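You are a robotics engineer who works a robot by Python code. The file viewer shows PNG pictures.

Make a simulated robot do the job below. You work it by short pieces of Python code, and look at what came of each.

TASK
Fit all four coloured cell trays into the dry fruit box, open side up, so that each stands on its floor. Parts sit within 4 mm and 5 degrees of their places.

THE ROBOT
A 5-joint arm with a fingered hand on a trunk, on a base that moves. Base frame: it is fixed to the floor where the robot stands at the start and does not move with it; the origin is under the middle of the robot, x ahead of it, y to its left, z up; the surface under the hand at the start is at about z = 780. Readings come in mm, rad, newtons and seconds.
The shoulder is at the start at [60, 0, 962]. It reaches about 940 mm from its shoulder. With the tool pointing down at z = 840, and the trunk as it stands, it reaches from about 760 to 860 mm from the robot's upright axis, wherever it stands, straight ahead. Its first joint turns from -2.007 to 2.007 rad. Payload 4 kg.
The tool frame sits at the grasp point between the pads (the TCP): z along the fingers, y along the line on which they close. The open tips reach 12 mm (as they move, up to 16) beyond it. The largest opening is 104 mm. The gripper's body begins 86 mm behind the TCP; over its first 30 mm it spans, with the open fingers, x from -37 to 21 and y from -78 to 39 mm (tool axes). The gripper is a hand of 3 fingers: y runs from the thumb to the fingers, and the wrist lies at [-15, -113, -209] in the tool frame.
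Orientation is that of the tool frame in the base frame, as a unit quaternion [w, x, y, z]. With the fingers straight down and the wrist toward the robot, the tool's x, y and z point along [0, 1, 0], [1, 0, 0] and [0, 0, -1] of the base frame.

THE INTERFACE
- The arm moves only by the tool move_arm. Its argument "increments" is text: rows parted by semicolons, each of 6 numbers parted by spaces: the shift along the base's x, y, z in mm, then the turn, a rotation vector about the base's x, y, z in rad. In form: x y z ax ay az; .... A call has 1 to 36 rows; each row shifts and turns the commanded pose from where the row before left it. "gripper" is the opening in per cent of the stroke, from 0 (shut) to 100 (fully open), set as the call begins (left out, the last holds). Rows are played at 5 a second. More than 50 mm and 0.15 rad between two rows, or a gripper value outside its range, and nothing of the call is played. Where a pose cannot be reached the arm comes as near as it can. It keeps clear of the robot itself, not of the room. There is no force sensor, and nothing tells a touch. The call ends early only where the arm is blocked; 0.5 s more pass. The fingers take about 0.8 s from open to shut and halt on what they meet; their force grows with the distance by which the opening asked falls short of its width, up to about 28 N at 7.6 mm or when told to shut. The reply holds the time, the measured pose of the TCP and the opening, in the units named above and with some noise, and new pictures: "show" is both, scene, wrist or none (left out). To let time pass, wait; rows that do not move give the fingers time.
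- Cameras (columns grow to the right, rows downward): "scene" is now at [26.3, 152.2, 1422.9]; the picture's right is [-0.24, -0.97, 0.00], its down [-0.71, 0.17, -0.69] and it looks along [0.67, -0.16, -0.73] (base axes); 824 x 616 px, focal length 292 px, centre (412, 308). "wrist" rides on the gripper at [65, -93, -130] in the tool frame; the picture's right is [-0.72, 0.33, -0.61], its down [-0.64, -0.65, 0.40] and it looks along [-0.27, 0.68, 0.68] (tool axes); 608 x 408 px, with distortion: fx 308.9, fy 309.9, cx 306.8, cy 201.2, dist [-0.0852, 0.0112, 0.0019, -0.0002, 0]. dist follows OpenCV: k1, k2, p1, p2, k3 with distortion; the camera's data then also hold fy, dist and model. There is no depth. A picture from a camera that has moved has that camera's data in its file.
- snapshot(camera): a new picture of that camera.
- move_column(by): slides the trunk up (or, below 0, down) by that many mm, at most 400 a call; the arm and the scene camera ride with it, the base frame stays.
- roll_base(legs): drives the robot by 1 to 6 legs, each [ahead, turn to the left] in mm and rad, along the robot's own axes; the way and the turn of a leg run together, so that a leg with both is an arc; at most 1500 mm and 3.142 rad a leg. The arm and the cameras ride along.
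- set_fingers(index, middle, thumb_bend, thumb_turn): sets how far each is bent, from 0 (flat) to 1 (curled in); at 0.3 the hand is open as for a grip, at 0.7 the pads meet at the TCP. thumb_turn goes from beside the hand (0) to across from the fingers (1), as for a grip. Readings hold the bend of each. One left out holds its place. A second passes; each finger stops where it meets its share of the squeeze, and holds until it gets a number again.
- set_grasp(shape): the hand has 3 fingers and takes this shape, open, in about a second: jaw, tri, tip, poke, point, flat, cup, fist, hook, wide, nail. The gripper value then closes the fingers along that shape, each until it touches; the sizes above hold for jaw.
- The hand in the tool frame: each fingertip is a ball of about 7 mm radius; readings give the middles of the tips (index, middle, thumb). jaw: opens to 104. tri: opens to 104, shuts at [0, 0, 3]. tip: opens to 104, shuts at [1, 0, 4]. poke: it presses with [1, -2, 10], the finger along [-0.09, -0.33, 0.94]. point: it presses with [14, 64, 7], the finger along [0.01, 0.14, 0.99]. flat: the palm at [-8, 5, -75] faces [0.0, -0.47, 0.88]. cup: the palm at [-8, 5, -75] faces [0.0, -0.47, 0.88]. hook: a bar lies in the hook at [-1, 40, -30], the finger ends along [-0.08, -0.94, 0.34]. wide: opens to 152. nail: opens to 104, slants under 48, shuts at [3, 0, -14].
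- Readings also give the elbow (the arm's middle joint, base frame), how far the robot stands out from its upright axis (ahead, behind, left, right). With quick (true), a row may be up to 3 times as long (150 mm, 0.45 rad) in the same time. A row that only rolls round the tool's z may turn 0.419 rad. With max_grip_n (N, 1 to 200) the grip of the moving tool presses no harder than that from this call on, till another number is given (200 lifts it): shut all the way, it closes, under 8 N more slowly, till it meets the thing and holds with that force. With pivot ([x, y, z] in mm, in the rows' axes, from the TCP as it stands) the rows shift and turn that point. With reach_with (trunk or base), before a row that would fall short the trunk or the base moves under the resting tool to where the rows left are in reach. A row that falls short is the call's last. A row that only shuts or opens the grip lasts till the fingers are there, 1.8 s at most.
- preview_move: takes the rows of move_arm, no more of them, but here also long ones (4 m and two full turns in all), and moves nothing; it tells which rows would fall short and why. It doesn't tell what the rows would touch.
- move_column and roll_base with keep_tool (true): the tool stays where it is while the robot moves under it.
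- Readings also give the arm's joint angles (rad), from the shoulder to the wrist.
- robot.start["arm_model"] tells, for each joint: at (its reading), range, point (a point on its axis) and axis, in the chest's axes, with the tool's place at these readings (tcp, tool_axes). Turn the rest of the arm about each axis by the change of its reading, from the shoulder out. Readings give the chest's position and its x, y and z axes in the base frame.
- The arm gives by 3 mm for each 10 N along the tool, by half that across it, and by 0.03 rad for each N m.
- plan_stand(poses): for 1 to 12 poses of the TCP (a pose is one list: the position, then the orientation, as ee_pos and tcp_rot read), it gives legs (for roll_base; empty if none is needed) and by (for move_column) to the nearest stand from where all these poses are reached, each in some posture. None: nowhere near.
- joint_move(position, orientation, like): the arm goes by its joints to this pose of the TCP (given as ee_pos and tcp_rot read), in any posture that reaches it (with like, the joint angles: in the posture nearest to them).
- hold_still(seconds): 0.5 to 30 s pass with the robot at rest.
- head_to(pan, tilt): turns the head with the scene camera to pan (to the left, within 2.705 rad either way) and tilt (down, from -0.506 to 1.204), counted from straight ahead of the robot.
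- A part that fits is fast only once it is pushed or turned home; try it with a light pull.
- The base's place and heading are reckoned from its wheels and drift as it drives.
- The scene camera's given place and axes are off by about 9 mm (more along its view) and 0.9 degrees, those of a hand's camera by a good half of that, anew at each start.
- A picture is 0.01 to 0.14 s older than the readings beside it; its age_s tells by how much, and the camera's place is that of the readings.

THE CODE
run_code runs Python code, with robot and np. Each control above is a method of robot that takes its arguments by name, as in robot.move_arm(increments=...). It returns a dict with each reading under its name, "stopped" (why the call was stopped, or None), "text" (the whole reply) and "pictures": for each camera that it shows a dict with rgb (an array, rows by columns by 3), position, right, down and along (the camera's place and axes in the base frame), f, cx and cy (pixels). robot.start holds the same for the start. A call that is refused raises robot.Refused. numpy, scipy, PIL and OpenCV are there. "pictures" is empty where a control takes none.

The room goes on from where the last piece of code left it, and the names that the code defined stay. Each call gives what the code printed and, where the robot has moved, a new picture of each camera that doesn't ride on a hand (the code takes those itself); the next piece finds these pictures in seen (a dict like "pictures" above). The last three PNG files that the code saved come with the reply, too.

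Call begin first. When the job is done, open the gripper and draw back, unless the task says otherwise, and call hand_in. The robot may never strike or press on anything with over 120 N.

Request:
begin()

```text
The code runs in /workdir/runs/start0.
time: 0.0
ee_pos: [558.3, 373.8, 1019.8]
tcp_rot: [-0.004, 0.463, 0.886, 0.001]
finger_gap: 103.5
shape: jaw
bend: [0.3, 0.3, 0.3, 0.97]
fingertips: [[5.9, 57.6, 3.2], [-10.8, 59.2, 4.0], [0.0, -59.0, 2.0]]
joint angles: [-0.62, 0.361, 0.0, 1.419, 0.0, 0.714, 0.016]
elbow: [187.4, 88.4, 1266.8]
trunk travel left (down, up): [-475.0, 515.0]
robot x, y, heading: [0.1, -0.8, 0.001]
stands out: [632.0, 286.0, 424.0, 326.0]
chest position: [-0.6, 0.2, 961.0]
chest axes: [[1.0, 0.0, 0.0], [0.0, 1.0, -0.0002], [0.0, 0.0002, 1.0]]
head pan, tilt: [-0.237, 0.813]
at 0 s; pictures: scene
```

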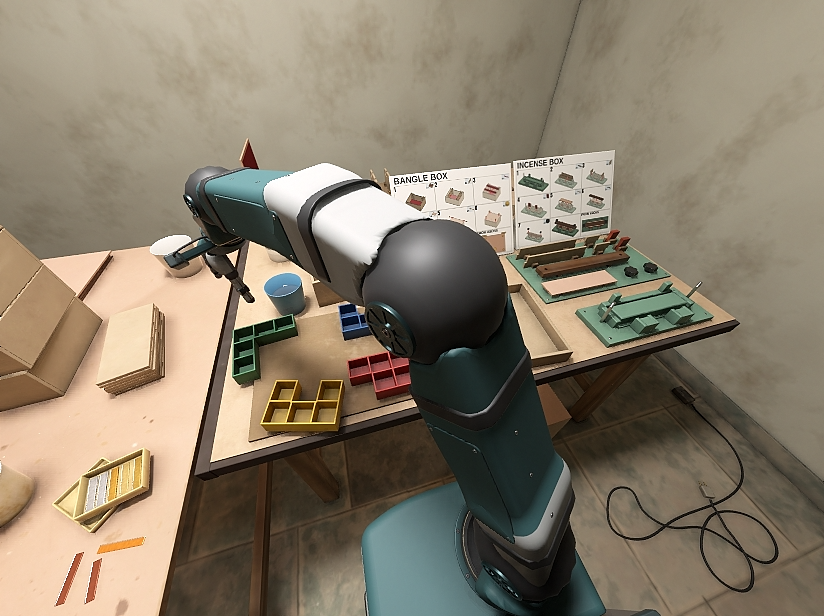

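```python
import json
from PIL import Image
s=robot.start
for k,v in s.items():
    if k!='pictures': print(k, v)
print(s['pictures'].keys())
for n,p in s['pictures'].items():
    print(n,{k:v for k,v in p.items() if k!='rgb'})
r=robot.snapshot(camera='wrist')
p=r['pictures']['wrist']; print({k:v for k,v in p.items() if k!='rgb'})
Image.fromarray(p['rgb']).save('w.png')
im=Image.fromarray(s['pictures']['scene']['rgb']); im.crop((200,120,750,480)).resize((1650,1080),Image.LANCZOS).save('s.png')
```

```text
stopped None
text time: 0.0
ee_pos: [558.3, 373.8, 1019.8]
tcp_rot: [-0.004, 0.463, 0.886, 0.001]
finger_gap: 103.5
shape: jaw
bend: [0.3, 0.3, 0.3, 0.97]
fingertips: [[5.9, 57.6, 3.2], [-10.8, 59.2, 4.0], [0.0, -59.0, 2.0]]
joint angles: [-0.62, 0.361, 0.0, 1.419, 0.0, 0.714, 0.016]
elbow: [187.4, 88.4, 1266.8]
trunk travel left (down, up): [-475.0, 515.0]
robot x, y, heading: [0.1, -0.8, 0.001]
stands out: [632.0, 286.0, 424.0, 326.0]
chest position: [-0.6, 0.2, 961.0]
chest axes: [[1.0, 0.0, 0.0], [0.0, 1.0, -0.0002], [0.0, 0.0002, 1.0]]
head pan, tilt: [-0.237, 0.813]
time 0.0
ee_pos [558.3, 373.8, 1019.8]
tcp_rot [-0.004, 0.463, 0.886, 0.001]
finger_gap 103.5
shape jaw
bend [0.3, 0.3, 0.3, 0.97]
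fingertips [[5.9, 57.6, 3.2], [-10.8, 59.2, 4.0], [0.0, -59.0, 2.0]]
joint angles [-0.62, 0.361, 0.0, 1.419, 0.0, 0.714, 0.016]
elbow [187.4, 88.4, 1266.8]
trunk travel left (down, up) [-475.0, 515.0]
robot x, y, heading [0.1, -0.8, 0.001]
stands out [632.0, 286.0, 424.0, 326.0]
chest position [-0.6, 0.2, 961.0]
chest axes [[1.0, 0.0, 0.0], [0.0, 1.0, -0.0002], [0.0, 0.0002, 1.0]]
head pan, tilt [-0.237, 0.813]
arm_model {'at': [-0.61942, 0.36181, 0.0, 1.41965, 0.0, 0.71436, 0.01571], 'range': [[-1.95477, 1.95477], [-0.31416, 2.70526], [0.0, 0.0], [0.03491, 2.56563], [0.0, 0.0], [-2.00713, 2.00713], [-3.00197, 3.00197]], 'point': [[60.0, -0.1, -99.9], [60.0, -0.2, 0.1], [89.3, 20.7, 95.3], [186.2, 89.8, 304.2], [283.0, 158.8, 317.1], [475.0, 295.7, 266.7], [509.3, 320.2, 210.8]], 'axis': [[0.0, 0.0002, -1.0], [-0.5805, 0.8142, 0.0001], [0.0, 0.0, 0.0], [-0.5805, 0.8142, 0.0001], [0.0, 0.0, 0.0], [-0.5805, 0.8142, 0.0001], [0.4901, 0.3495, -0.7985]], 'slides': [False, False, False, False, False, False, False], 'tcp': [558.4, 374.5, 57.6], 'tool_axes': [[-0.5702, 0.8214, 0.0096], [0.8215, 0.5703, 0.0001], [-0.0054, 0.0079, -1.0]]}
dict_keys(['scene', 'wrist'])
scene {'position': array([  26.3,  152.2, 1422.9]), 'right': array([-2.356e-01, -9.719e-01,  2.000e-04]), 'down': array([-0.7059,  0.171 , -0.6874]), 'along': array([ 0.668 , -0.1621, -0.7263]), 'f': 292.1, 'cx': 412.0, 'cy': 308.0, 'age_s': 0.028}
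wrist {'position': array([ 446.2,  375.3, 1147.8]), 'right': array([ 0.6815, -0.4086,  0.607 ]), 'down': array([-0.1728, -0.896 , -0.4091]), 'along': array([ 0.7111,  0.1739, -0.6812]), 'f': 308.9, 'cx': 306.8, 'cy': 201.2, 'fy': 309.9, 'dist': array([-0.0852,  0.0112,  0.0019, -0.0002,  0.    ]), 'model': 'radial', 'age_s': 0.039}
{'position': array([ 446.2,  375.3, 1147.8]), 'right': array([ 0.6815, -0.4086,  0.607 ]), 'down': array([-0.1728, -0.896 , -0.4091]), 'along': array([ 0.7111,  0.1739, -0.6812]), 'f': 308.9, 'cx': 306.8, 'cy': 201.2, 'fy': 309.9, 'dist': array([-0.0852,  0.0112,  0.0019, -0.0002,  0.    ]), 'model': 'radial', 'age_s': 0.039}
at 0 s; pictures: w.png, s.png
```

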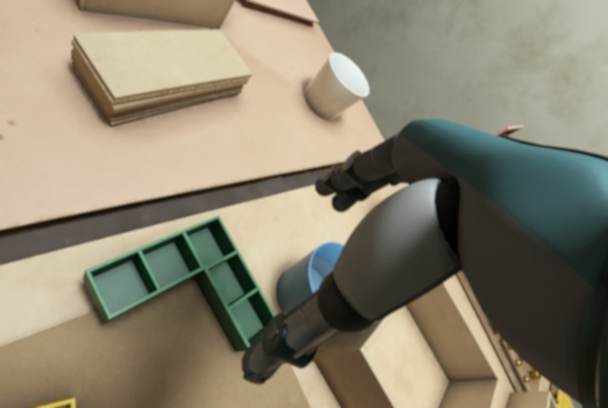

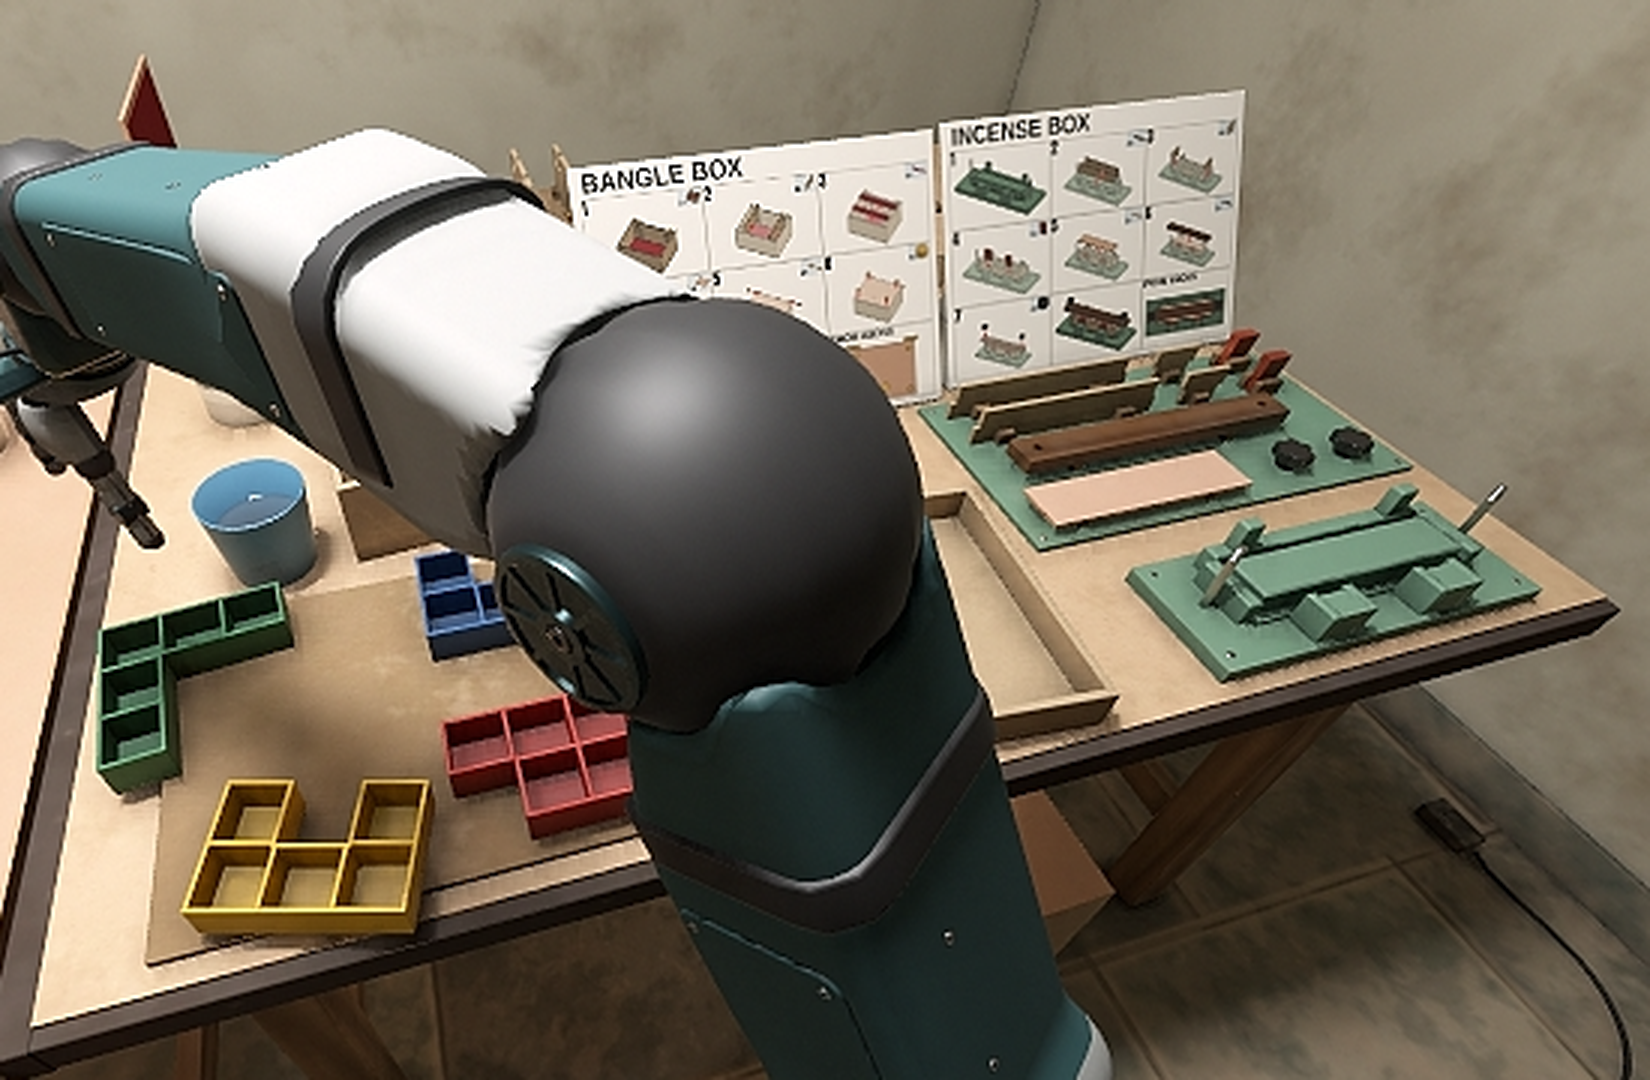

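```python
import cv2
from scipy.spatial.transform import Rotation as Rot
from scipy.optimize import least_squares
np.set_printoptions(precision=3,suppress=True,linewidth=150)
def camR(p): 
    M=np.array([p['right'],p['down'],p['along']]).T
    U,_,Vt=np.linalg.svd(M); return U@Vt
def Kof(p): return np.array([[p['f'],0,p['cx']],[0,p.get('fy',p['f']),p['cy']],[0,0,1.]])
def Dof(p): return np.array(p.get('dist',np.zeros(5)),float)
def ray(p,uv):
    uv=np.atleast_2d(np.array(uv,float))
    n=cv2.undistortPoints(uv.reshape(-1,1,2),Kof(p),Dof(p)).reshape(-1,2)
    d=np.c_[n,np.ones(len(n))]@camR(p).T
    return d/np.linalg.norm(d,axis=1)[:,None]
def onz(p,uv,z):
    d=ray(p,uv); o=np.array(p['position'])
    return o+d*((z-o[2])/d[:,2])[:,None]
def proj(p,X):
    X=np.atleast_2d(np.array(X,float)); c=(X-np.array(p['position']))@camR(p)
    uv,_=cv2.projectPoints(c,np.zeros(3),np.zeros(3),Kof(p),Dof(p)); return uv.reshape(-1,2)
def q2R(q): return Rot.from_quat([q[1],q[2],q[3],q[0]]).as_matrix()
def R2q(R):
    q=Rot.from_matrix(R).as_quat(); return [q[3],q[0],q[1],q[2]]
S0=robot.start['pictures']['scene']
for n,uv in dict(tableFL=(195,475),tableFR=(738,322),yel=(302,432),green=(240,383),red=(376,398),blue=(344,339),boxFR=(572,360),boxBR=(520,292),cup=(290,314),stack=(165,378),carton=(100,320),wcup=(185,276)).items():
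    print(n,onz(S0,uv,780))
AM=robot.start['arm_model']
def fk(q):
    T=np.eye(4)
    for i in range(7):
        a=np.array(AM['axis'][i]); 
        if np.linalg.norm(a)<.5: continue
        R=Rot.from_rotvec(a/np.linalg.norm(a)*(q[i]-AM['at'][i])).as_matrix(); p=np.array(AM['point'][i])
        A=np.eye(4);A[:3,:3]=R;A[:3,3]=p-R@p; T=T@A
    E=np.eye(4);E[:3,:3]=np.array(AM['tool_axes']).T;E[:3,3]=AM['tcp']
    return T@E
print(fk(AM['at']))
Rt=np.array(AM['tool_axes']).T
print('roll axis in tool',Rt.T@np.array(AM['axis'][6]), 'pt', Rt.T@(np.array(AM['point'][6])-AM['tcp']), Rt.T@(np.array(AM['point'][5])-AM['tcp']))
print(fk([0,0,0,0,0,0,0]))
```

```text
tableFL [[278.684 529.893 780.   ]]
tableFR [[ 340.728 -896.855  780.   ]]
yel [[314.903 326.775 780.   ]]
green [[471.667 475.517 780.   ]]
red [[354.936 159.306 780.   ]]
blue [[547.454 218.397 780.   ]]
boxFR [[ 339.419 -350.865  780.   ]]
boxBR [[ 604.759 -343.378  780.   ]]
cup [[679.1   366.932 780.   ]]
stack [[529.878 657.668 780.   ]]
carton [[784.965 904.341 780.   ]]
wcup [[942.963 719.358 780.   ]]
[[ -0.57    0.822  -0.005 558.4  ]
 [  0.821   0.57    0.008 374.5  ]
 [  0.01    0.     -1.     57.6  ]
 [  0.      0.      0.      1.   ]]
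roll axis in tool [-0.     0.602  0.799] pt [ -15.134  -71.288 -153.364] [ -15.164 -113.432 -209.272]
[[ -0.     -0.799   0.602  95.209]
 [  1.     -0.     -0.     14.898]
 [  0.      0.602   0.799 929.454]
 [  0.      0.      0.      1.   ]]
at 0 s; pictures: none, as the robot has not moved
```

```python
def st(r):
    print({k:r[k] for k in ['time','stopped','ee_pos','tcp_rot','finger_gap','joint angles','robot x, y, heading','chest position'] if k in r})
r=robot.move_column(by=200); st(r)
r=robot.head_to(pan=1.2,tilt=0.8); Image.fromarray(r['pictures']['scene']['rgb']).save('a.png')
r=robot.head_to(pan=-1.5,tilt=0.9); Image.fromarray(r['pictures']['scene']['rgb']).save('b.png')
r=robot.head_to(pan=0,tilt=1.1); st(r)
```

```text
{'time': 2.9, 'stopped': None, 'ee_pos': [559.2, 375.8, 1217.6], 'tcp_rot': [-0.004, 0.463, 0.886, 0.001], 'finger_gap': 103.5, 'joint angles': [-0.62, 0.363, 0.0, 1.419, 0.0, 0.716, 0.016], 'robot x, y, heading': [0.1, -0.8, 0.001], 'chest position': [0.8, 0.2, 1161.4]}
{'time': 9.7, 'stopped': None, 'ee_pos': [559.8, 374.6, 1218.8], 'tcp_rot': [-0.004, 0.463, 0.886, 0.001], 'finger_gap': 103.5, 'joint angles': [-0.62, 0.361, 0.0, 1.417, 0.0, 0.717, 0.016], 'robot x, y, heading': [0.1, -0.8, 0.001], 'chest position': [0.6, -0.0, 1161.3]}
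at 10 s; pictures: scene, a.png, b.png
```

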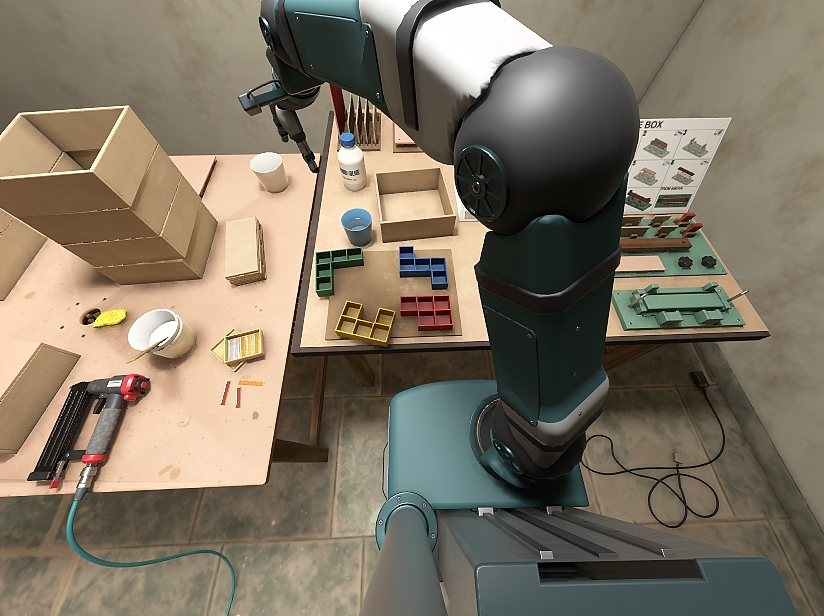

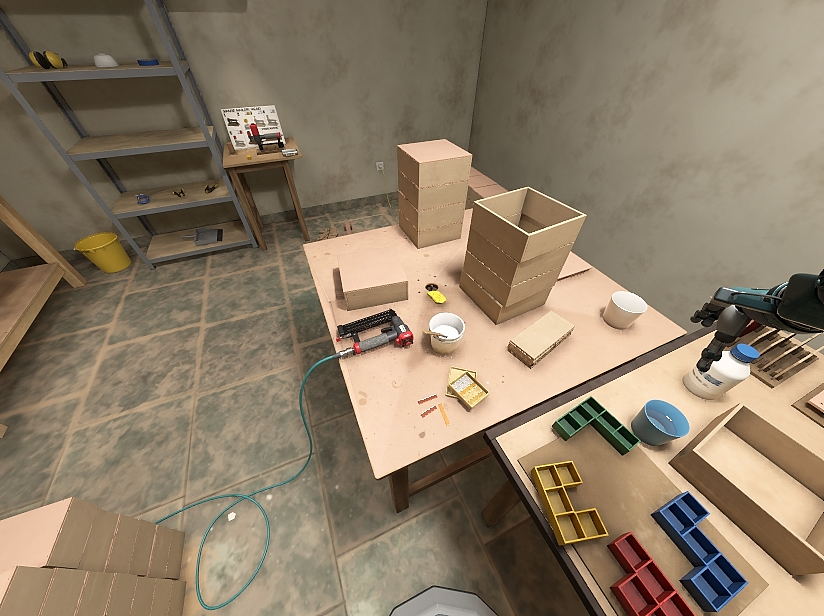

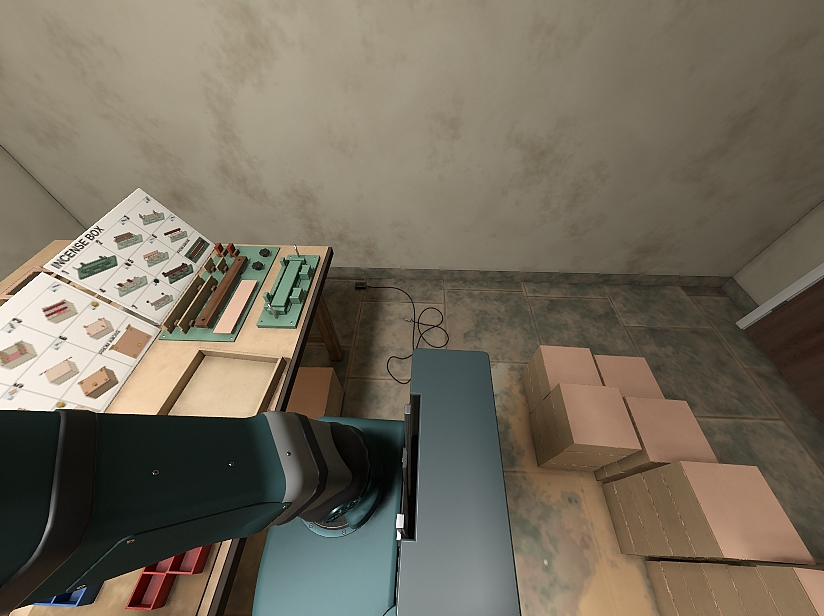

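```python
def chestT(r):
    T=np.eye(4); T[:3,:3]=np.array(r['chest axes']).T; T[:3,3]=r['chest position']; return T
def toolT(r):
    T=np.eye(4); T[:3,:3]=q2R(r['tcp_rot']); T[:3,3]=r['ee_pos']; return T
def rows_from(Ts):
    rows=[]
    for A,B in zip(Ts[:-1],Ts[1:]):
        rows.append(np.r_[B[:3,3]-A[:3,3],Rot.from_matrix(B[:3,:3]@A[:3,:3].T).as_rotvec()])
    return rows
def txt(rows): return '; '.join(' '.join('%.3f'%v for v in r[:3])+' '+' '.join('%.5f'%v for v in r[3:]) for r in rows)
q0=np.array(r['joint angles']); C=chestT(r)
print(C@fk(q0)); print(toolT(r))
q1=q0.copy(); q1[0]=1.45
Ts=[C@fk(q0+(q1-q0)*t) for t in np.linspace(0,1,31)]
rows=rows_from(Ts)
pv=robot.preview_move(increments=txt(rows)); print(pv['text'])
```

```text
[[  -0.57     0.821   -0.005  558.823]
 [   0.821    0.571    0.008  374.842]
 [   0.01     0.001   -1.    1220.274]
 [   0.       0.       0.       1.   ]]
[[  -0.571    0.821   -0.006  559.8  ]
 [   0.821    0.571    0.005  374.6  ]
 [   0.008   -0.002   -1.    1218.8  ]
 [   0.       0.       0.       1.   ]]
every row is in reach
fingertips at the last pose, as now bent (base frame): [[163.0, -674.0, 1217.0], [147.0, -677.0, 1215.0], [145.0, -559.0, 1217.0]]
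at 10 s; pictures: scene
```

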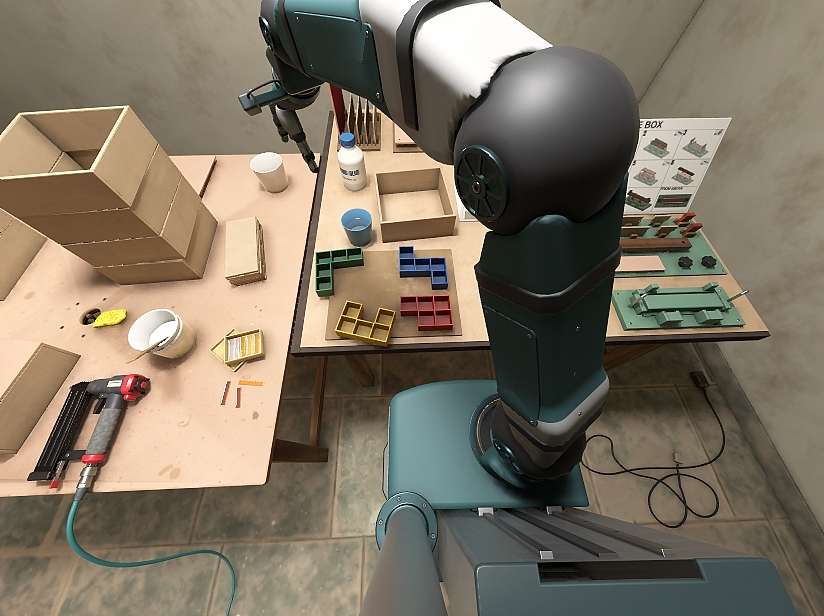

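```python
print(onz(S0,[(612,228),(513,252)],780), proj(S0,onz(S0,[(612,228),(513,252)],780)+[0,0,300]))
r=robot.move_arm(increments=txt(rows)); st(r)
r=robot.head_to(pan=-0.2,tilt=1.0)
S1=r['pictures']['scene']
def crop(p,box,sc,name):
    im=Image.fromarray(p['rgb'] if isinstance(p,dict) else p).crop(box); im.resize((int(im.width*sc),int(im.height*sc)),Image.BICUBIC).save(name)
crop(S1,(230,100,630,400),4,'s.png')
```

```text
[[ 862.951 -892.815  780.   ]
 [ 807.001 -421.983  780.   ]] [[656.607 148.531]
 [538.502 168.124]]
{'time': 16.1, 'stopped': None, 'ee_pos': [150.9, -615.1, 1219.3], 'tcp_rot': [-0.001, 0.998, 0.055, 0.003], 'finger_gap': 103.5, 'joint angles': [1.45, 0.36, 0.0, 1.421, 0.0, 0.717, 0.01], 'robot x, y, heading': [0.1, -0.8, 0.001], 'chest position': [0.7, -0.3, 1161.3]}
at 17 s; pictures: scene, s.png
```

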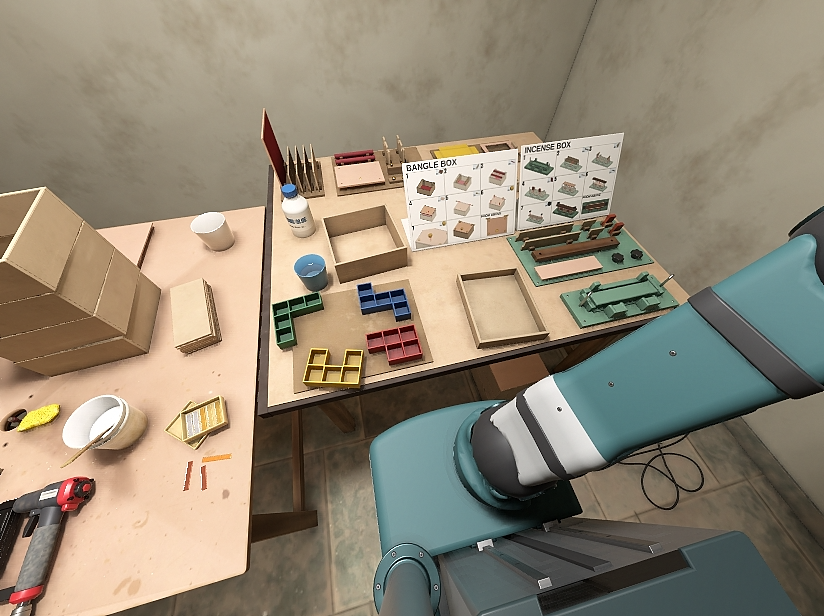

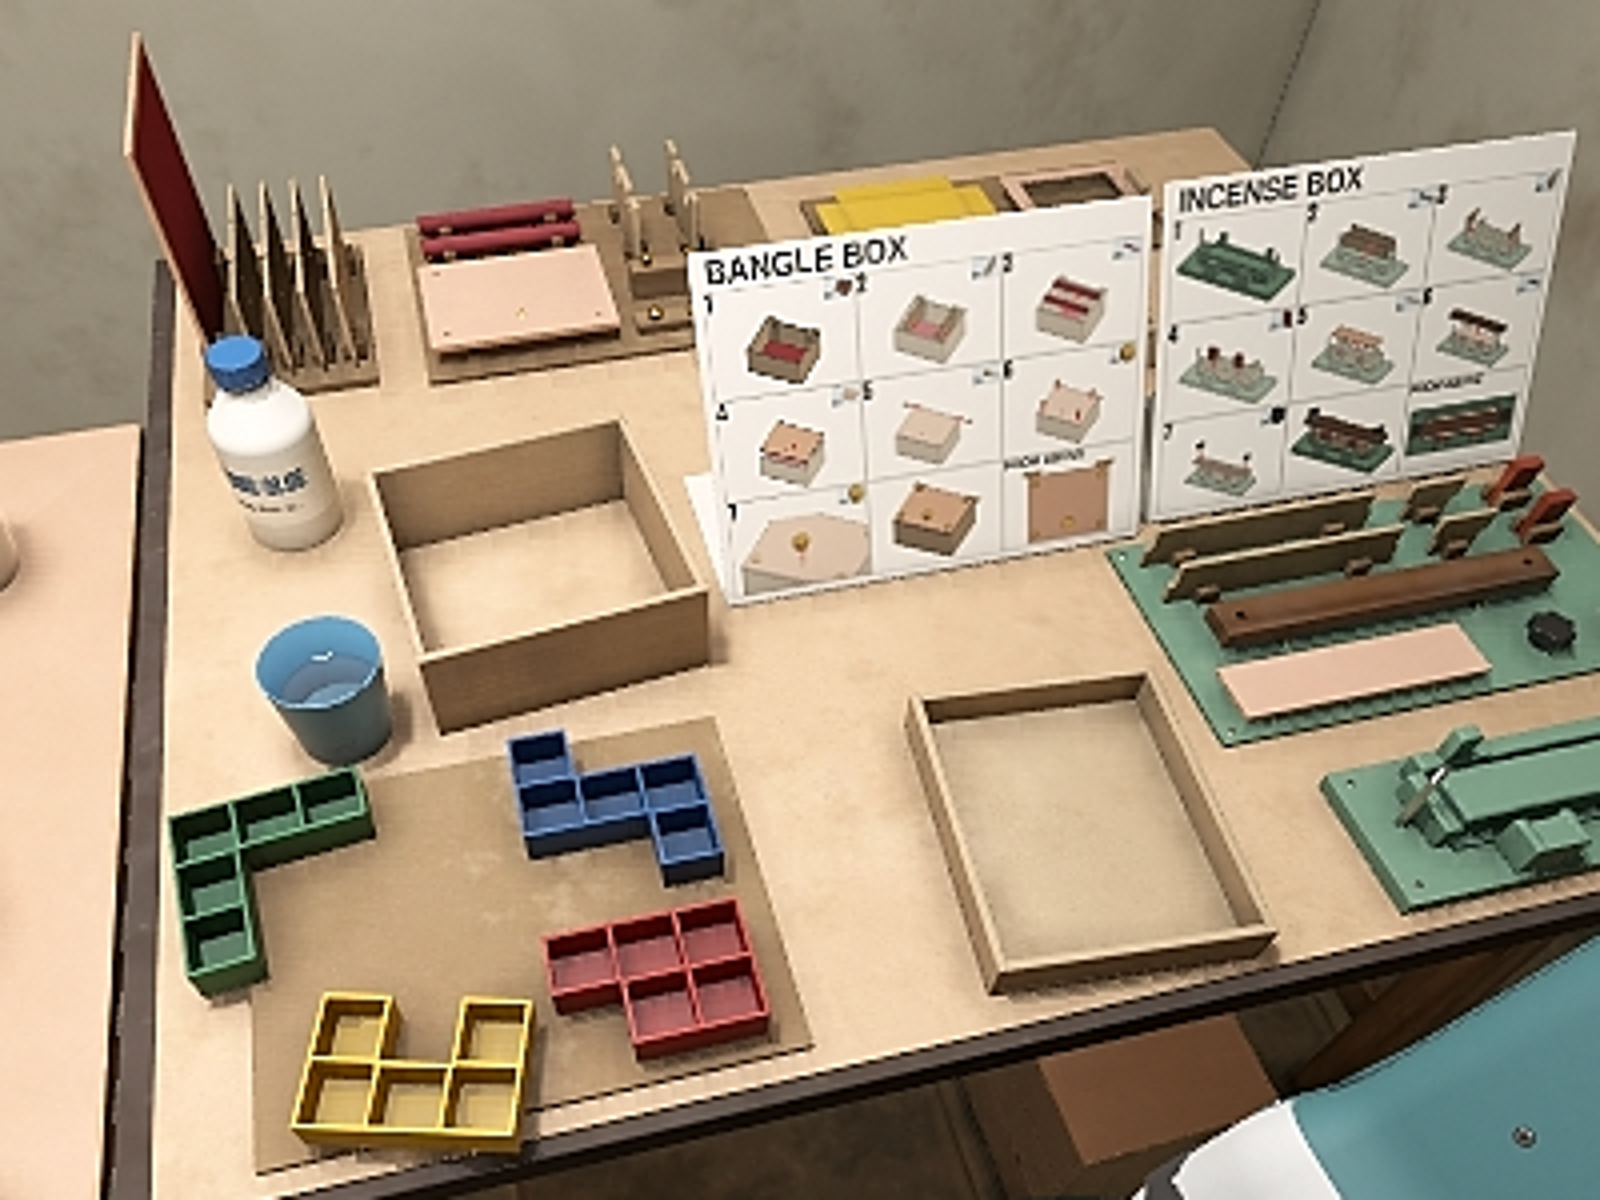

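```python
def c2(uv,box=(230,100),sc=4): return (np.array(uv,float)+.5)/sc-.5+box
print('box top',onz(S1,c2([(908,697),(1148,673),(1277,934),(987,978)]),812))
print('box bottom',onz(S1,c2([(1272,952),(990,995)]),780))
print('tall top',onz(S1,c2([(370,472),(622,421),(708,590),(418,658)]),870))
print('green',onz(S1,c2([(168,816),(357,766),(368,812),(250,966),(188,980)]),812))
print('yel',onz(S1,c2([(320,993),(536,997),(523,1137),(291,1127)]),812))
print('red',onz(S1,c2([(541,936),(738,897),(769,1016),(635,1045)]),812))
print('blue',onz(S1,c2([(507,738),(698,754),(722,851),(522,835)]),812))
# cells (i along +x, j along +y)
P={'green':[(2,2),(2,1),(2,0),(1,2),(0,2)],'yellow':[(0,0),(0,1),(0,2),(1,0),(1,2)],'red':[(1,2),(1,1),(1,0),(0,1),(0,0)],'blue':[(2,2),(1,2),(1,1),(1,0),(0,0)]}
def rots(c):
    out=[]
    for k in range(4):
        a=np.array(c)
        for _ in range(k): a=np.c_[-a[:,1],a[:,0]]
        a=a-a.min(0); s=frozenset(map(tuple,a.tolist()))
        if s not in [o[1] for o in out]: out.append((k*90,s))
    return out
sols=[]
def rec(names,used,cur):
    if not names: sols.append(cur); return
    n=names[0]
    for k,s in rots(P[n]):
        for i in range(5):
            for j in range(4):
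                t={(a+i,b+j) for a,b in s}
                if all(a<5 and b<4 for a,b in t) and not t&used: rec(names[1:],used|t,cur+[(n,k,t)])
rec(list(P),set(),[])
for s_ in sols:
    print([(n,k) for n,k,t in s_])
    for i in range(4,-1,-1): print(' '.join([n[0] for n,k,t in s_ if (i,j) in t][0] for j in range(3,-1,-1)))
```

```text
box top [[ 624.328 -124.604  812.   ]
 [ 608.542 -340.863  812.   ]
 [ 343.335 -336.529  812.   ]
 [ 351.822 -107.087  812.   ]]
box bottom [[ 342.448 -345.414  780.   ]
 [ 351.092 -115.465  780.   ]]
tall top [[940.516 313.926 870.   ]
 [966.493  71.818 870.   ]
 [728.911  32.444 870.   ]
 [700.482 282.869 870.   ]]
green [[623.609 502.412 812.   ]
 [644.181 349.705 812.   ]
 [595.246 342.227 812.   ]
 [471.347 434.123 812.   ]
 [468.647 479.364 812.   ]]
yel [[438.264 382.688 812.   ]
 [403.229 225.684 812.   ]
 [299.433 246.169 812.   ]
 [338.5   403.71  812.   ]]
red [[453.294 216.322 812.   ]
 [457.018  61.62  812.   ]
 [354.128  59.575 812.   ]
 [351.188 159.59  812.   ]]
blue [[648.758 223.374 812.   ]
 [599.776  66.725 812.   ]
 [501.007  65.634 812.   ]
 [547.944 221.039 812.   ]]
[('green', 90), ('yellow', 90), ('red', 180), ('blue', 0)]
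r r y y
r r r y
g b y y
g b b b
g g g b
[('green', 270), ('yellow', 270), ('red', 0), ('blue', 0)]
b g g g
b b b g
y y b g
y r r r
y y r r
at 17 s; pictures: none, as the robot has not moved
```

```python
print(r['text'])
r=robot.head_to(pan=1.57,tilt=1.2); Image.fromarray(r['pictures']['scene']['rgb']).save('a.png'); SA=r['pictures']['scene']
r=robot.head_to(pan=2.7,tilt=1.0); Image.fromarray(r['pictures']['scene']['rgb']).save('b.png'); SB=r['pictures']['scene']
for g in [100,80,60,50,40,30,20,10,0]:
    r=robot.move_arm(increments='0 0 0 0 0 0',gripper=g); print(g,r['finger_gap'],r['bend'],r['fingertips'])
r=robot.head_to(pan=-1.4,tilt=0.6)
r=robot.snapshot(camera='wrist'); Image.fromarray(r['pictures']['wrist']['rgb']).save('w.png')
```

```text
time: 17.2
ee_pos: [149.8, -615.1, 1219.4]
tcp_rot: [-0.001, 0.999, 0.054, 0.004]
finger_gap: 103.5
shape: jaw
bend: [0.3, 0.3, 0.3, 0.97]
fingertips: [[5.9, 57.6, 3.2], [-10.8, 59.2, 4.0], [0.0, -59.0, 2.0]]
joint angles: [1.452, 0.358, 0.0, 1.422, 0.0, 0.717, 0.01]
elbow: [78.1, -152.5, 1466.4]
trunk travel left (down, up): [-675.0, 315.0]
robot x, y, heading: [0.1, -0.8, 0.001]
stands out: [286.0, 286.0, 326.0, 693.0]
chest position: [0.6, -0.3, 1161.3]
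chest axes: [[1.0, 0.0, 0.0], [0.0, 1.0, 0.0001], [0.0, -0.0001, 1.0]]
head pan, tilt: [-0.199, 0.998]
100 103.5 [0.3, 0.3, 0.3, 0.97] [[5.9, 57.6, 3.2], [-10.8, 59.2, 4.0], [0.0, -59.0, 2.0]]
80 83.8 [0.39, 0.39, 0.38, 0.99] [[6.1, 47.6, 4.4], [-10.1, 47.5, 4.2], [0.2, -46.8, 4.6]]
60 59.6 [0.46, 0.46, 0.48, 1.0] [[6.3, 37.8, 3.8], [-11.1, 38.2, 3.9], [0.5, -38.0, 2.6]]
50 48.3 [0.51, 0.51, 0.51, 1.0] [[6.2, 30.9, 4.1], [-11.6, 32.2, 3.8], [0.5, -30.5, 2.8]]
40 42.3 [0.54, 0.54, 0.53, 1.0] [[5.8, 27.9, 4.2], [-10.4, 27.8, 3.9], [-1.0, -28.5, 2.9]]
30 28.6 [0.59, 0.59, 0.59, 1.0] [[5.5, 20.8, 3.0], [-11.1, 21.4, 3.9], [-0.3, -20.4, 2.7]]
20 18.5 [0.62, 0.62, 0.63, 1.0] [[6.1, 16.6, 4.3], [-10.9, 18.2, 3.4], [0.2, -17.3, 3.2]]
10 8.9 [0.66, 0.66, 0.66, 1.0] [[6.0, 12.1, 4.6], [-10.7, 12.4, 4.0], [0.4, -12.0, 2.4]]
0 0.2 [0.71, 0.71, 0.7, 1.0] [[5.9, 4.3, 3.5], [-11.2, 2.7, 2.9], [0.1, -5.6, 2.1]]
at 34 s; pictures: scene, a.png, b.png, w.png
```

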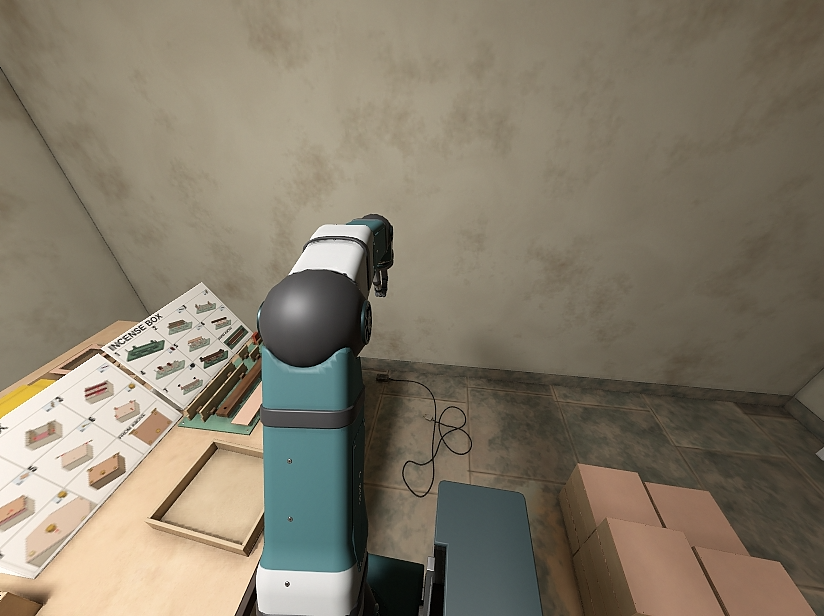

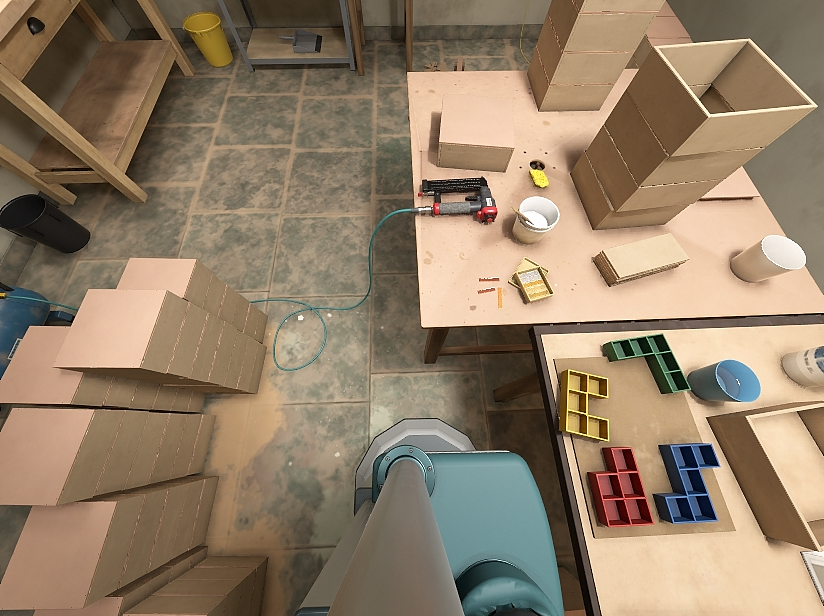

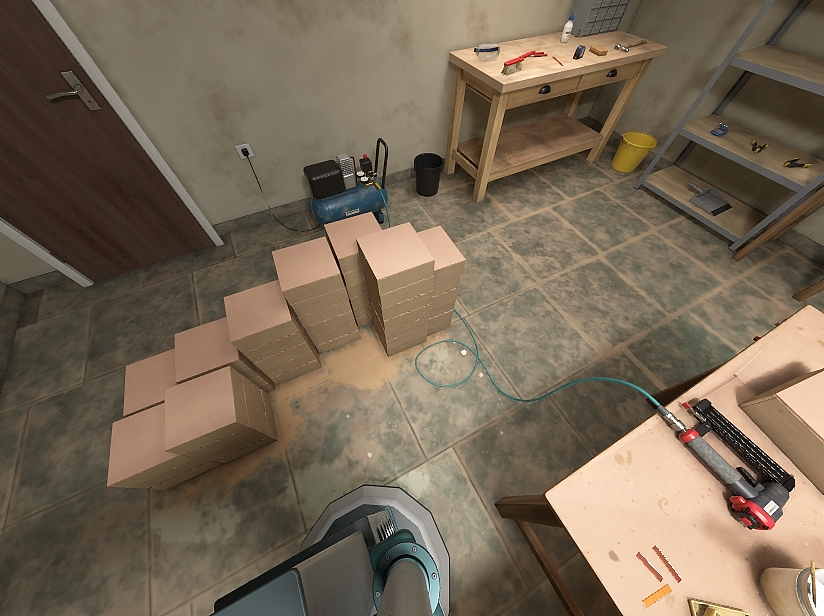

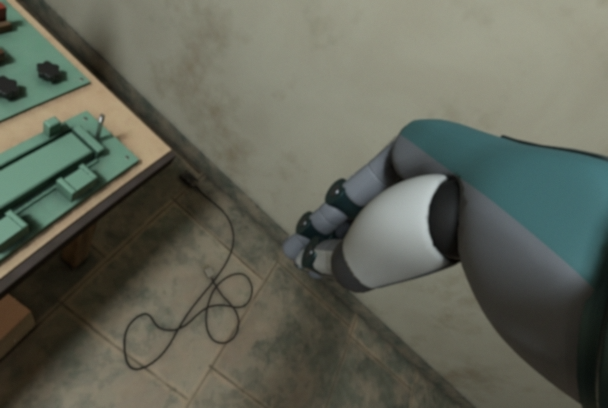

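```python
W0=robot.start['pictures']['wrist']
# nominal camera-in-tool
Rc_nom=np.array([[-0.72,0.33,-0.61],[-0.64,-0.65,0.40],[-0.27,0.68,0.68]]).T
Rs=[];ps=[]
for i in range(12):
    r=robot.snapshot(camera='wrist'); p=r['pictures']['wrist']; T=toolT(r)
    Rs.append(T[:3,:3].T@camR(p)); ps.append(T[:3,:3].T@(p['position']-T[:3,3]))
    if i<4: print(r['time'],r['ee_pos'],r['tcp_rot'],p['position'],p['along'])
Rc=Rot.from_matrix(np.array(Rs)).mean().as_matrix(); pc=np.mean(ps,0); print(Rc.T,pc,np.std(ps,0))
TC=np.eye(4);TC[:3,:3]=Rc;TC[:3,3]=pc
PD=np.pi-np.arcsin(0.602)
def mkq(x,pitch,roll): return np.array([x[0],x[1],0,x[2],0,pitch-x[1]-x[2],roll])
def ik_pt(C,ptool,pos,pitch,roll):
    l=np.linalg.inv(C)@np.r_[pos,1]
    f=lambda x:(C@fk(mkq(x,pitch,roll))@np.r_[ptool,1])[:3]-pos
    s=least_squares(f,[-np.arctan2(l[1],l[0]-60),0.5,1.6]); q=mkq(s.x,pitch,roll)
    ok=np.abs(s.fun).max()<.1 and all(a-1e-6<=v<=b+1e-6 for v,(a,b) in zip(q,AM['range']))
    return q,ok
def look_q(C,target,pix,dist,pitch,roll):
    d=np.array([(pix[0]-306.8)/308.9,(pix[1]-201.2)/309.9,1]); d=d/np.linalg.norm(d)*dist
    return ik_pt(C,Rc@d+pc,np.array(target,float),pitch,roll)
def now():
    return robot.snapshot(camera='wrist')
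def goq(q1,step=35,ang=0.1,show=None,**kw):
    r=now(); C=chestT(r); q0=np.array(r['joint angles'])
    n=2
    while True:
        Ts=[C@fk(q0+(q1-q0)*t) for t in np.linspace(0,1,n)]; rows=rows_from(Ts); A=np.array(rows)
        if np.linalg.norm(A[:,:3],axis=1).max()<step and np.linalg.norm(A[:,3:],axis=1).max()<ang: break
        n+=1
    zmin=min(T[2,3] for T in Ts)
    for i in range(0,len(rows),36):
        r=robot.move_arm(increments=txt(rows[i:i+36]),**kw)
        if r['stopped']: print('STOPPED',r['text']); break
    return r
C=chestT(r)
for pitch,roll,d in [(np.pi,0,330),(np.pi,0.8,330),(np.pi,-0.8,330),(np.pi,1.6,330),(np.pi,-1.6,330),(PD,0,330)]:
    q,ok=look_q(C,(478,-228,812),(150,200),d,pitch,roll); T=C@fk(q); print(q,ok,T[:3,3],(T@TC)[:3,3])
```

```text
Traceback (most recent call last):
  File "code8", line 7, in <module>
    r=robot.snapshot(camera='wrist'); p=r['pictures']['wrist']; T=toolT(r)
                                                                  ~~~~~^^^
  File "code4", line 5, in toolT
    T=np.eye(4); T[:3,:3]=q2R(r['tcp_rot']); T[:3,3]=r['ee_pos']; return T
                              ~^^^^^^^^^^^
KeyError: 'tcp_rot'
at 36 s; pictures: none, as the robot has not moved
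```

```python
print(r.keys(), r['text'])
Rs=[];ps=[]
for i in range(6):
    r=robot.move_arm(increments='0 0 0 0 0 0',show='wrist'); p=r['pictures']['wrist']; T=toolT(r)
    Rs.append(T[:3,:3].T@camR(p)); ps.append(T[:3,:3].T@(p['position']-T[:3,3]))
    print(r['time'],r['ee_pos'],r['tcp_rot'],r['joint angles'],p['position'],p['along'])
for i in range(3):
    p=robot.snapshot(camera='wrist')['pictures']['wrist']; print(p['position'],p['along'])
Rc=Rot.from_matrix(np.array(Rs)).mean().as_matrix(); pc=np.mean(ps,0); print(Rc.T,pc,np.std(ps,0))
TC=np.eye(4);TC[:3,:3]=Rc;TC[:3,3]=pc
PD=np.pi-np.arcsin(0.602)
def mkq(x,pitch,roll): return np.array([x[0],x[1],0,x[2],0,pitch-x[1]-x[2],roll])
def ik_pt(C,ptool,pos,pitch,roll):
    l=np.linalg.inv(C)@np.r_[pos,1]
    f=lambda x:(C@fk(mkq(x,pitch,roll))@np.r_[ptool,1])[:3]-pos
    s=least_squares(f,[-np.arctan2(l[1],l[0]-60),0.5,1.6]); q=mkq(s.x,pitch,roll)
    ok=np.abs(s.fun).max()<.1 and all(a-1e-6<=v<=b+1e-6 for v,(a,b) in zip(q,AM['range']))
    return q,ok
def look_q(C,target,pix,dist,pitch,roll):
    d=np.array([(pix[0]-306.8)/308.9,(pix[1]-201.2)/309.9,1]); d=d/np.linalg.norm(d)*dist
    return ik_pt(C,Rc@d+pc,np.array(target,float),pitch,roll)
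def now():
    return robot.hold_still(seconds=0.5)
def goq(q1,step=35,ang=0.1,**kw):
    r=now(); C=chestT(r); q0=np.array(r['joint angles'])
    n=2
    while True:
        Ts=[C@fk(q0+(q1-q0)*t) for t in np.linspace(0,1,n)]; rows=rows_from(Ts); A=np.array(rows)
        if np.linalg.norm(A[:,:3],axis=1).max()<step and np.linalg.norm(A[:,3:],axis=1).max()<ang: break
        n+=1
    for i in range(0,len(rows),36):
        r=robot.move_arm(increments=txt(rows[i:i+36]),**kw)
        if r['stopped']: print('STOPPED',r['text']); break
    return r
C=chestT(r)
for pitch,roll,d in [(np.pi,0,330),(np.pi,0.8,330),(np.pi,-0.8,330),(np.pi,1.6,330),(np.pi,-1.6,330),(PD,0,330)]:
    q,ok=look_q(C,(478,-228,812),(150,200),d,pitch,roll); T=C@fk(q); print(q,ok,T[:3,3],(T@TC)[:3,3])
```

```text
dict_keys(['stopped', 'text', 'taken', 'pictures']) taken
38.7 [149.9, -615.1, 1219.4] [-0.001, 0.999, 0.054, 0.004] [1.452, 0.358, 0.0, 1.422, 0.0, 0.717, 0.01] [ 203.5 -515.8 1349.5] [-0.187 -0.708 -0.681]
39.0 [149.9, -615.1, 1219.4] [-0.001, 0.999, 0.054, 0.004] [1.452, 0.358, 0.0, 1.422, 0.0, 0.717, 0.01] [ 203.5 -515.8 1349.5] [-0.187 -0.708 -0.681]
39.3 [149.9, -615.1, 1219.4] [-0.001, 0.999, 0.054, 0.004] [1.452, 0.358, 0.0, 1.422, 0.0, 0.717, 0.01] [ 203.5 -515.8 1349.5] [-0.187 -0.708 -0.681]
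39.6 [149.9, -615.1, 1219.4] [-0.001, 0.999, 0.054, 0.004] [1.452, 0.358, 0.0, 1.422, 0.0, 0.717, 0.01] [ 203.5 -515.8 1349.5] [-0.187 -0.708 -0.681]
39.9 [149.9, -615.1, 1219.4] [-0.001, 0.999, 0.054, 0.004] [1.452, 0.358, 0.0, 1.422, 0.0, 0.717, 0.01] [ 203.5 -515.8 1349.5] [-0.187 -0.708 -0.681]
40.2 [149.9, -615.1, 1219.4] [-0.001, 0.999, 0.054, 0.004] [1.452, 0.358, 0.0, 1.422, 0.0, 0.717, 0.01] [ 203.5 -515.8 1349.5] [-0.187 -0.708 -0.681]
[ 203.5 -515.8 1349.5] [-0.187 -0.708 -0.681]
[ 203.5 -515.8 1349.5] [-0.187 -0.708 -0.681]
[ 203.5 -515.8 1349.5] [-0.187 -0.708 -0.681]
[[-0.717  0.329 -0.615]
 [-0.644 -0.651  0.403]
 [-0.268  0.685  0.678]] [  65.042  -93.147 -129.432] [0. 0. 0.]
[0.731 0.687 0.    1.543 0.    0.912 0.   ] True [ 451.932 -330.926  977.015] [ 497.965 -284.882 1136.458]
[0.791 0.426 0.    1.997 0.    0.719 0.8  ] True [ 383.009 -275.394  977.026] [ 447.959 -280.26  1136.459]
[ 0.532  0.872  0.     1.203  0.     1.067 -0.8  ] True [ 550.449 -305.604  977.021] [ 536.585 -241.997 1136.467]
[0.671 0.254 0.    2.272 0.    0.616 1.6  ] True [ 374.361 -205.095  977.038] [ 421.808 -249.74  1136.464]
[ 0.314  0.757  0.     1.415  0.     0.97  -1.6  ] True [ 582.054 -207.105  977.043] [ 520.611 -185.517 1136.479]
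[ 0.731  0.197  0.     2.5    0.    -0.201  0.   ] True [ 370.568 -257.969  973.442] [ 344.615 -147.373 1102.886]
at 40 s; pictures: scene
```

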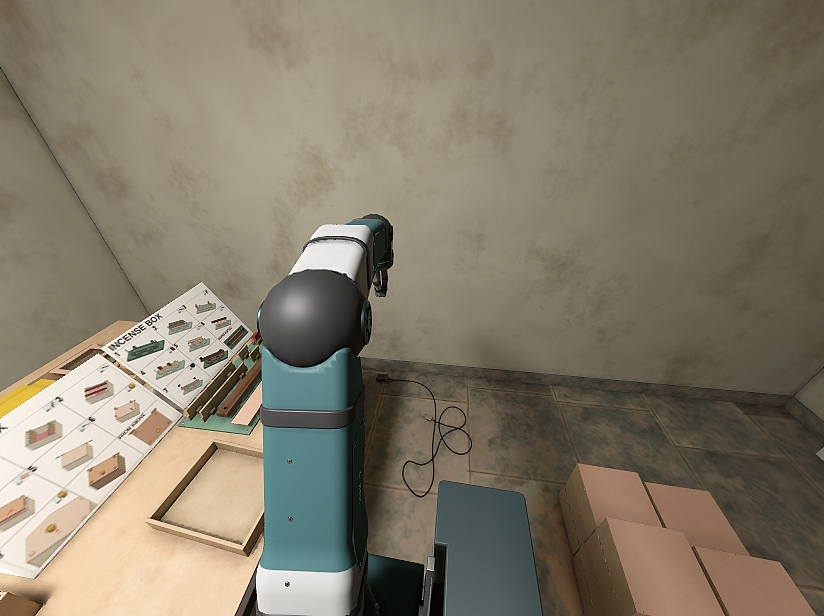

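```python
views=[]
def grab(tag):
    r=robot.hold_still(seconds=0.5); p=robot.snapshot(camera='wrist')['pictures']['wrist']
    v=dict(p); v['r']=r; v['tag']=tag; views.append(v); return v
def montage(ims,name,cols=2,sc=1.0):
    ims=[Image.fromarray(i['rgb'] if isinstance(i,dict) else i) for i in ims]
    ims=[i.resize((int(i.width*sc),int(i.height*sc)),Image.BICUBIC) for i in ims]
    w=max(i.width for i in ims);h=max(i.height for i in ims); M=Image.new('RGB',(w*cols,h*((len(ims)+cols-1)//cols)))
    for k,i in enumerate(ims): M.paste(i,((k%cols)*w,(k//cols)*h))
    M.save(name)
robot.head_to(pan=-0.2,tilt=1.0)
for pitch,roll,d in [(np.pi,0,330),(np.pi,0.8,330),(np.pi,-0.8,330),(np.pi,-1.6,330)]:
    q,ok=look_q(C,(478,-228,812),(150,200),d,pitch,roll); r=goq(q); v=grab('box'); print(q,v['r']['joint angles'],v['r']['ee_pos'],(chestT(v['r'])@fk(v['r']['joint angles']))[:3,3],v['r']['chest position'])
montage(views,'m.png',2,1.3)
```

```text
[0.731 0.687 0.    1.543 0.    0.912 0.   ] [0.733, 0.691, 0.0, 1.532, 0.0, 0.915, 0.0] [453.9, -333.5, 976.9] [ 453.517 -333.785  977.91 ] [0.6, -0.3, 1161.3]
[0.791 0.426 0.    1.997 0.    0.719 0.8  ] [0.789, 0.424, 0.0, 2.0, 0.0, 0.716, 0.803] [382.4, -274.3, 976.6] [ 383.35  -274.357  977.136] [0.7, -0.3, 1161.3]
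[ 0.532  0.872  0.     1.203  0.     1.067 -0.8  ] [0.531, 0.878, 0.0, 1.194, 0.0, 1.075, -0.796] [551.2, -305.1, 977.0] [ 550.808 -305.224  976.512] [0.6, -0.2, 1161.3]
[ 0.314  0.757  0.     1.415  0.     0.97  -1.6  ] [0.314, 0.754, 0.0, 1.417, 0.0, 0.967, -1.604] [581.0, -207.7, 977.8] [ 582.414 -207.441  978.18 ] [0.7, -0.2, 1161.3]
at 61 s; pictures: scene, m.png
```

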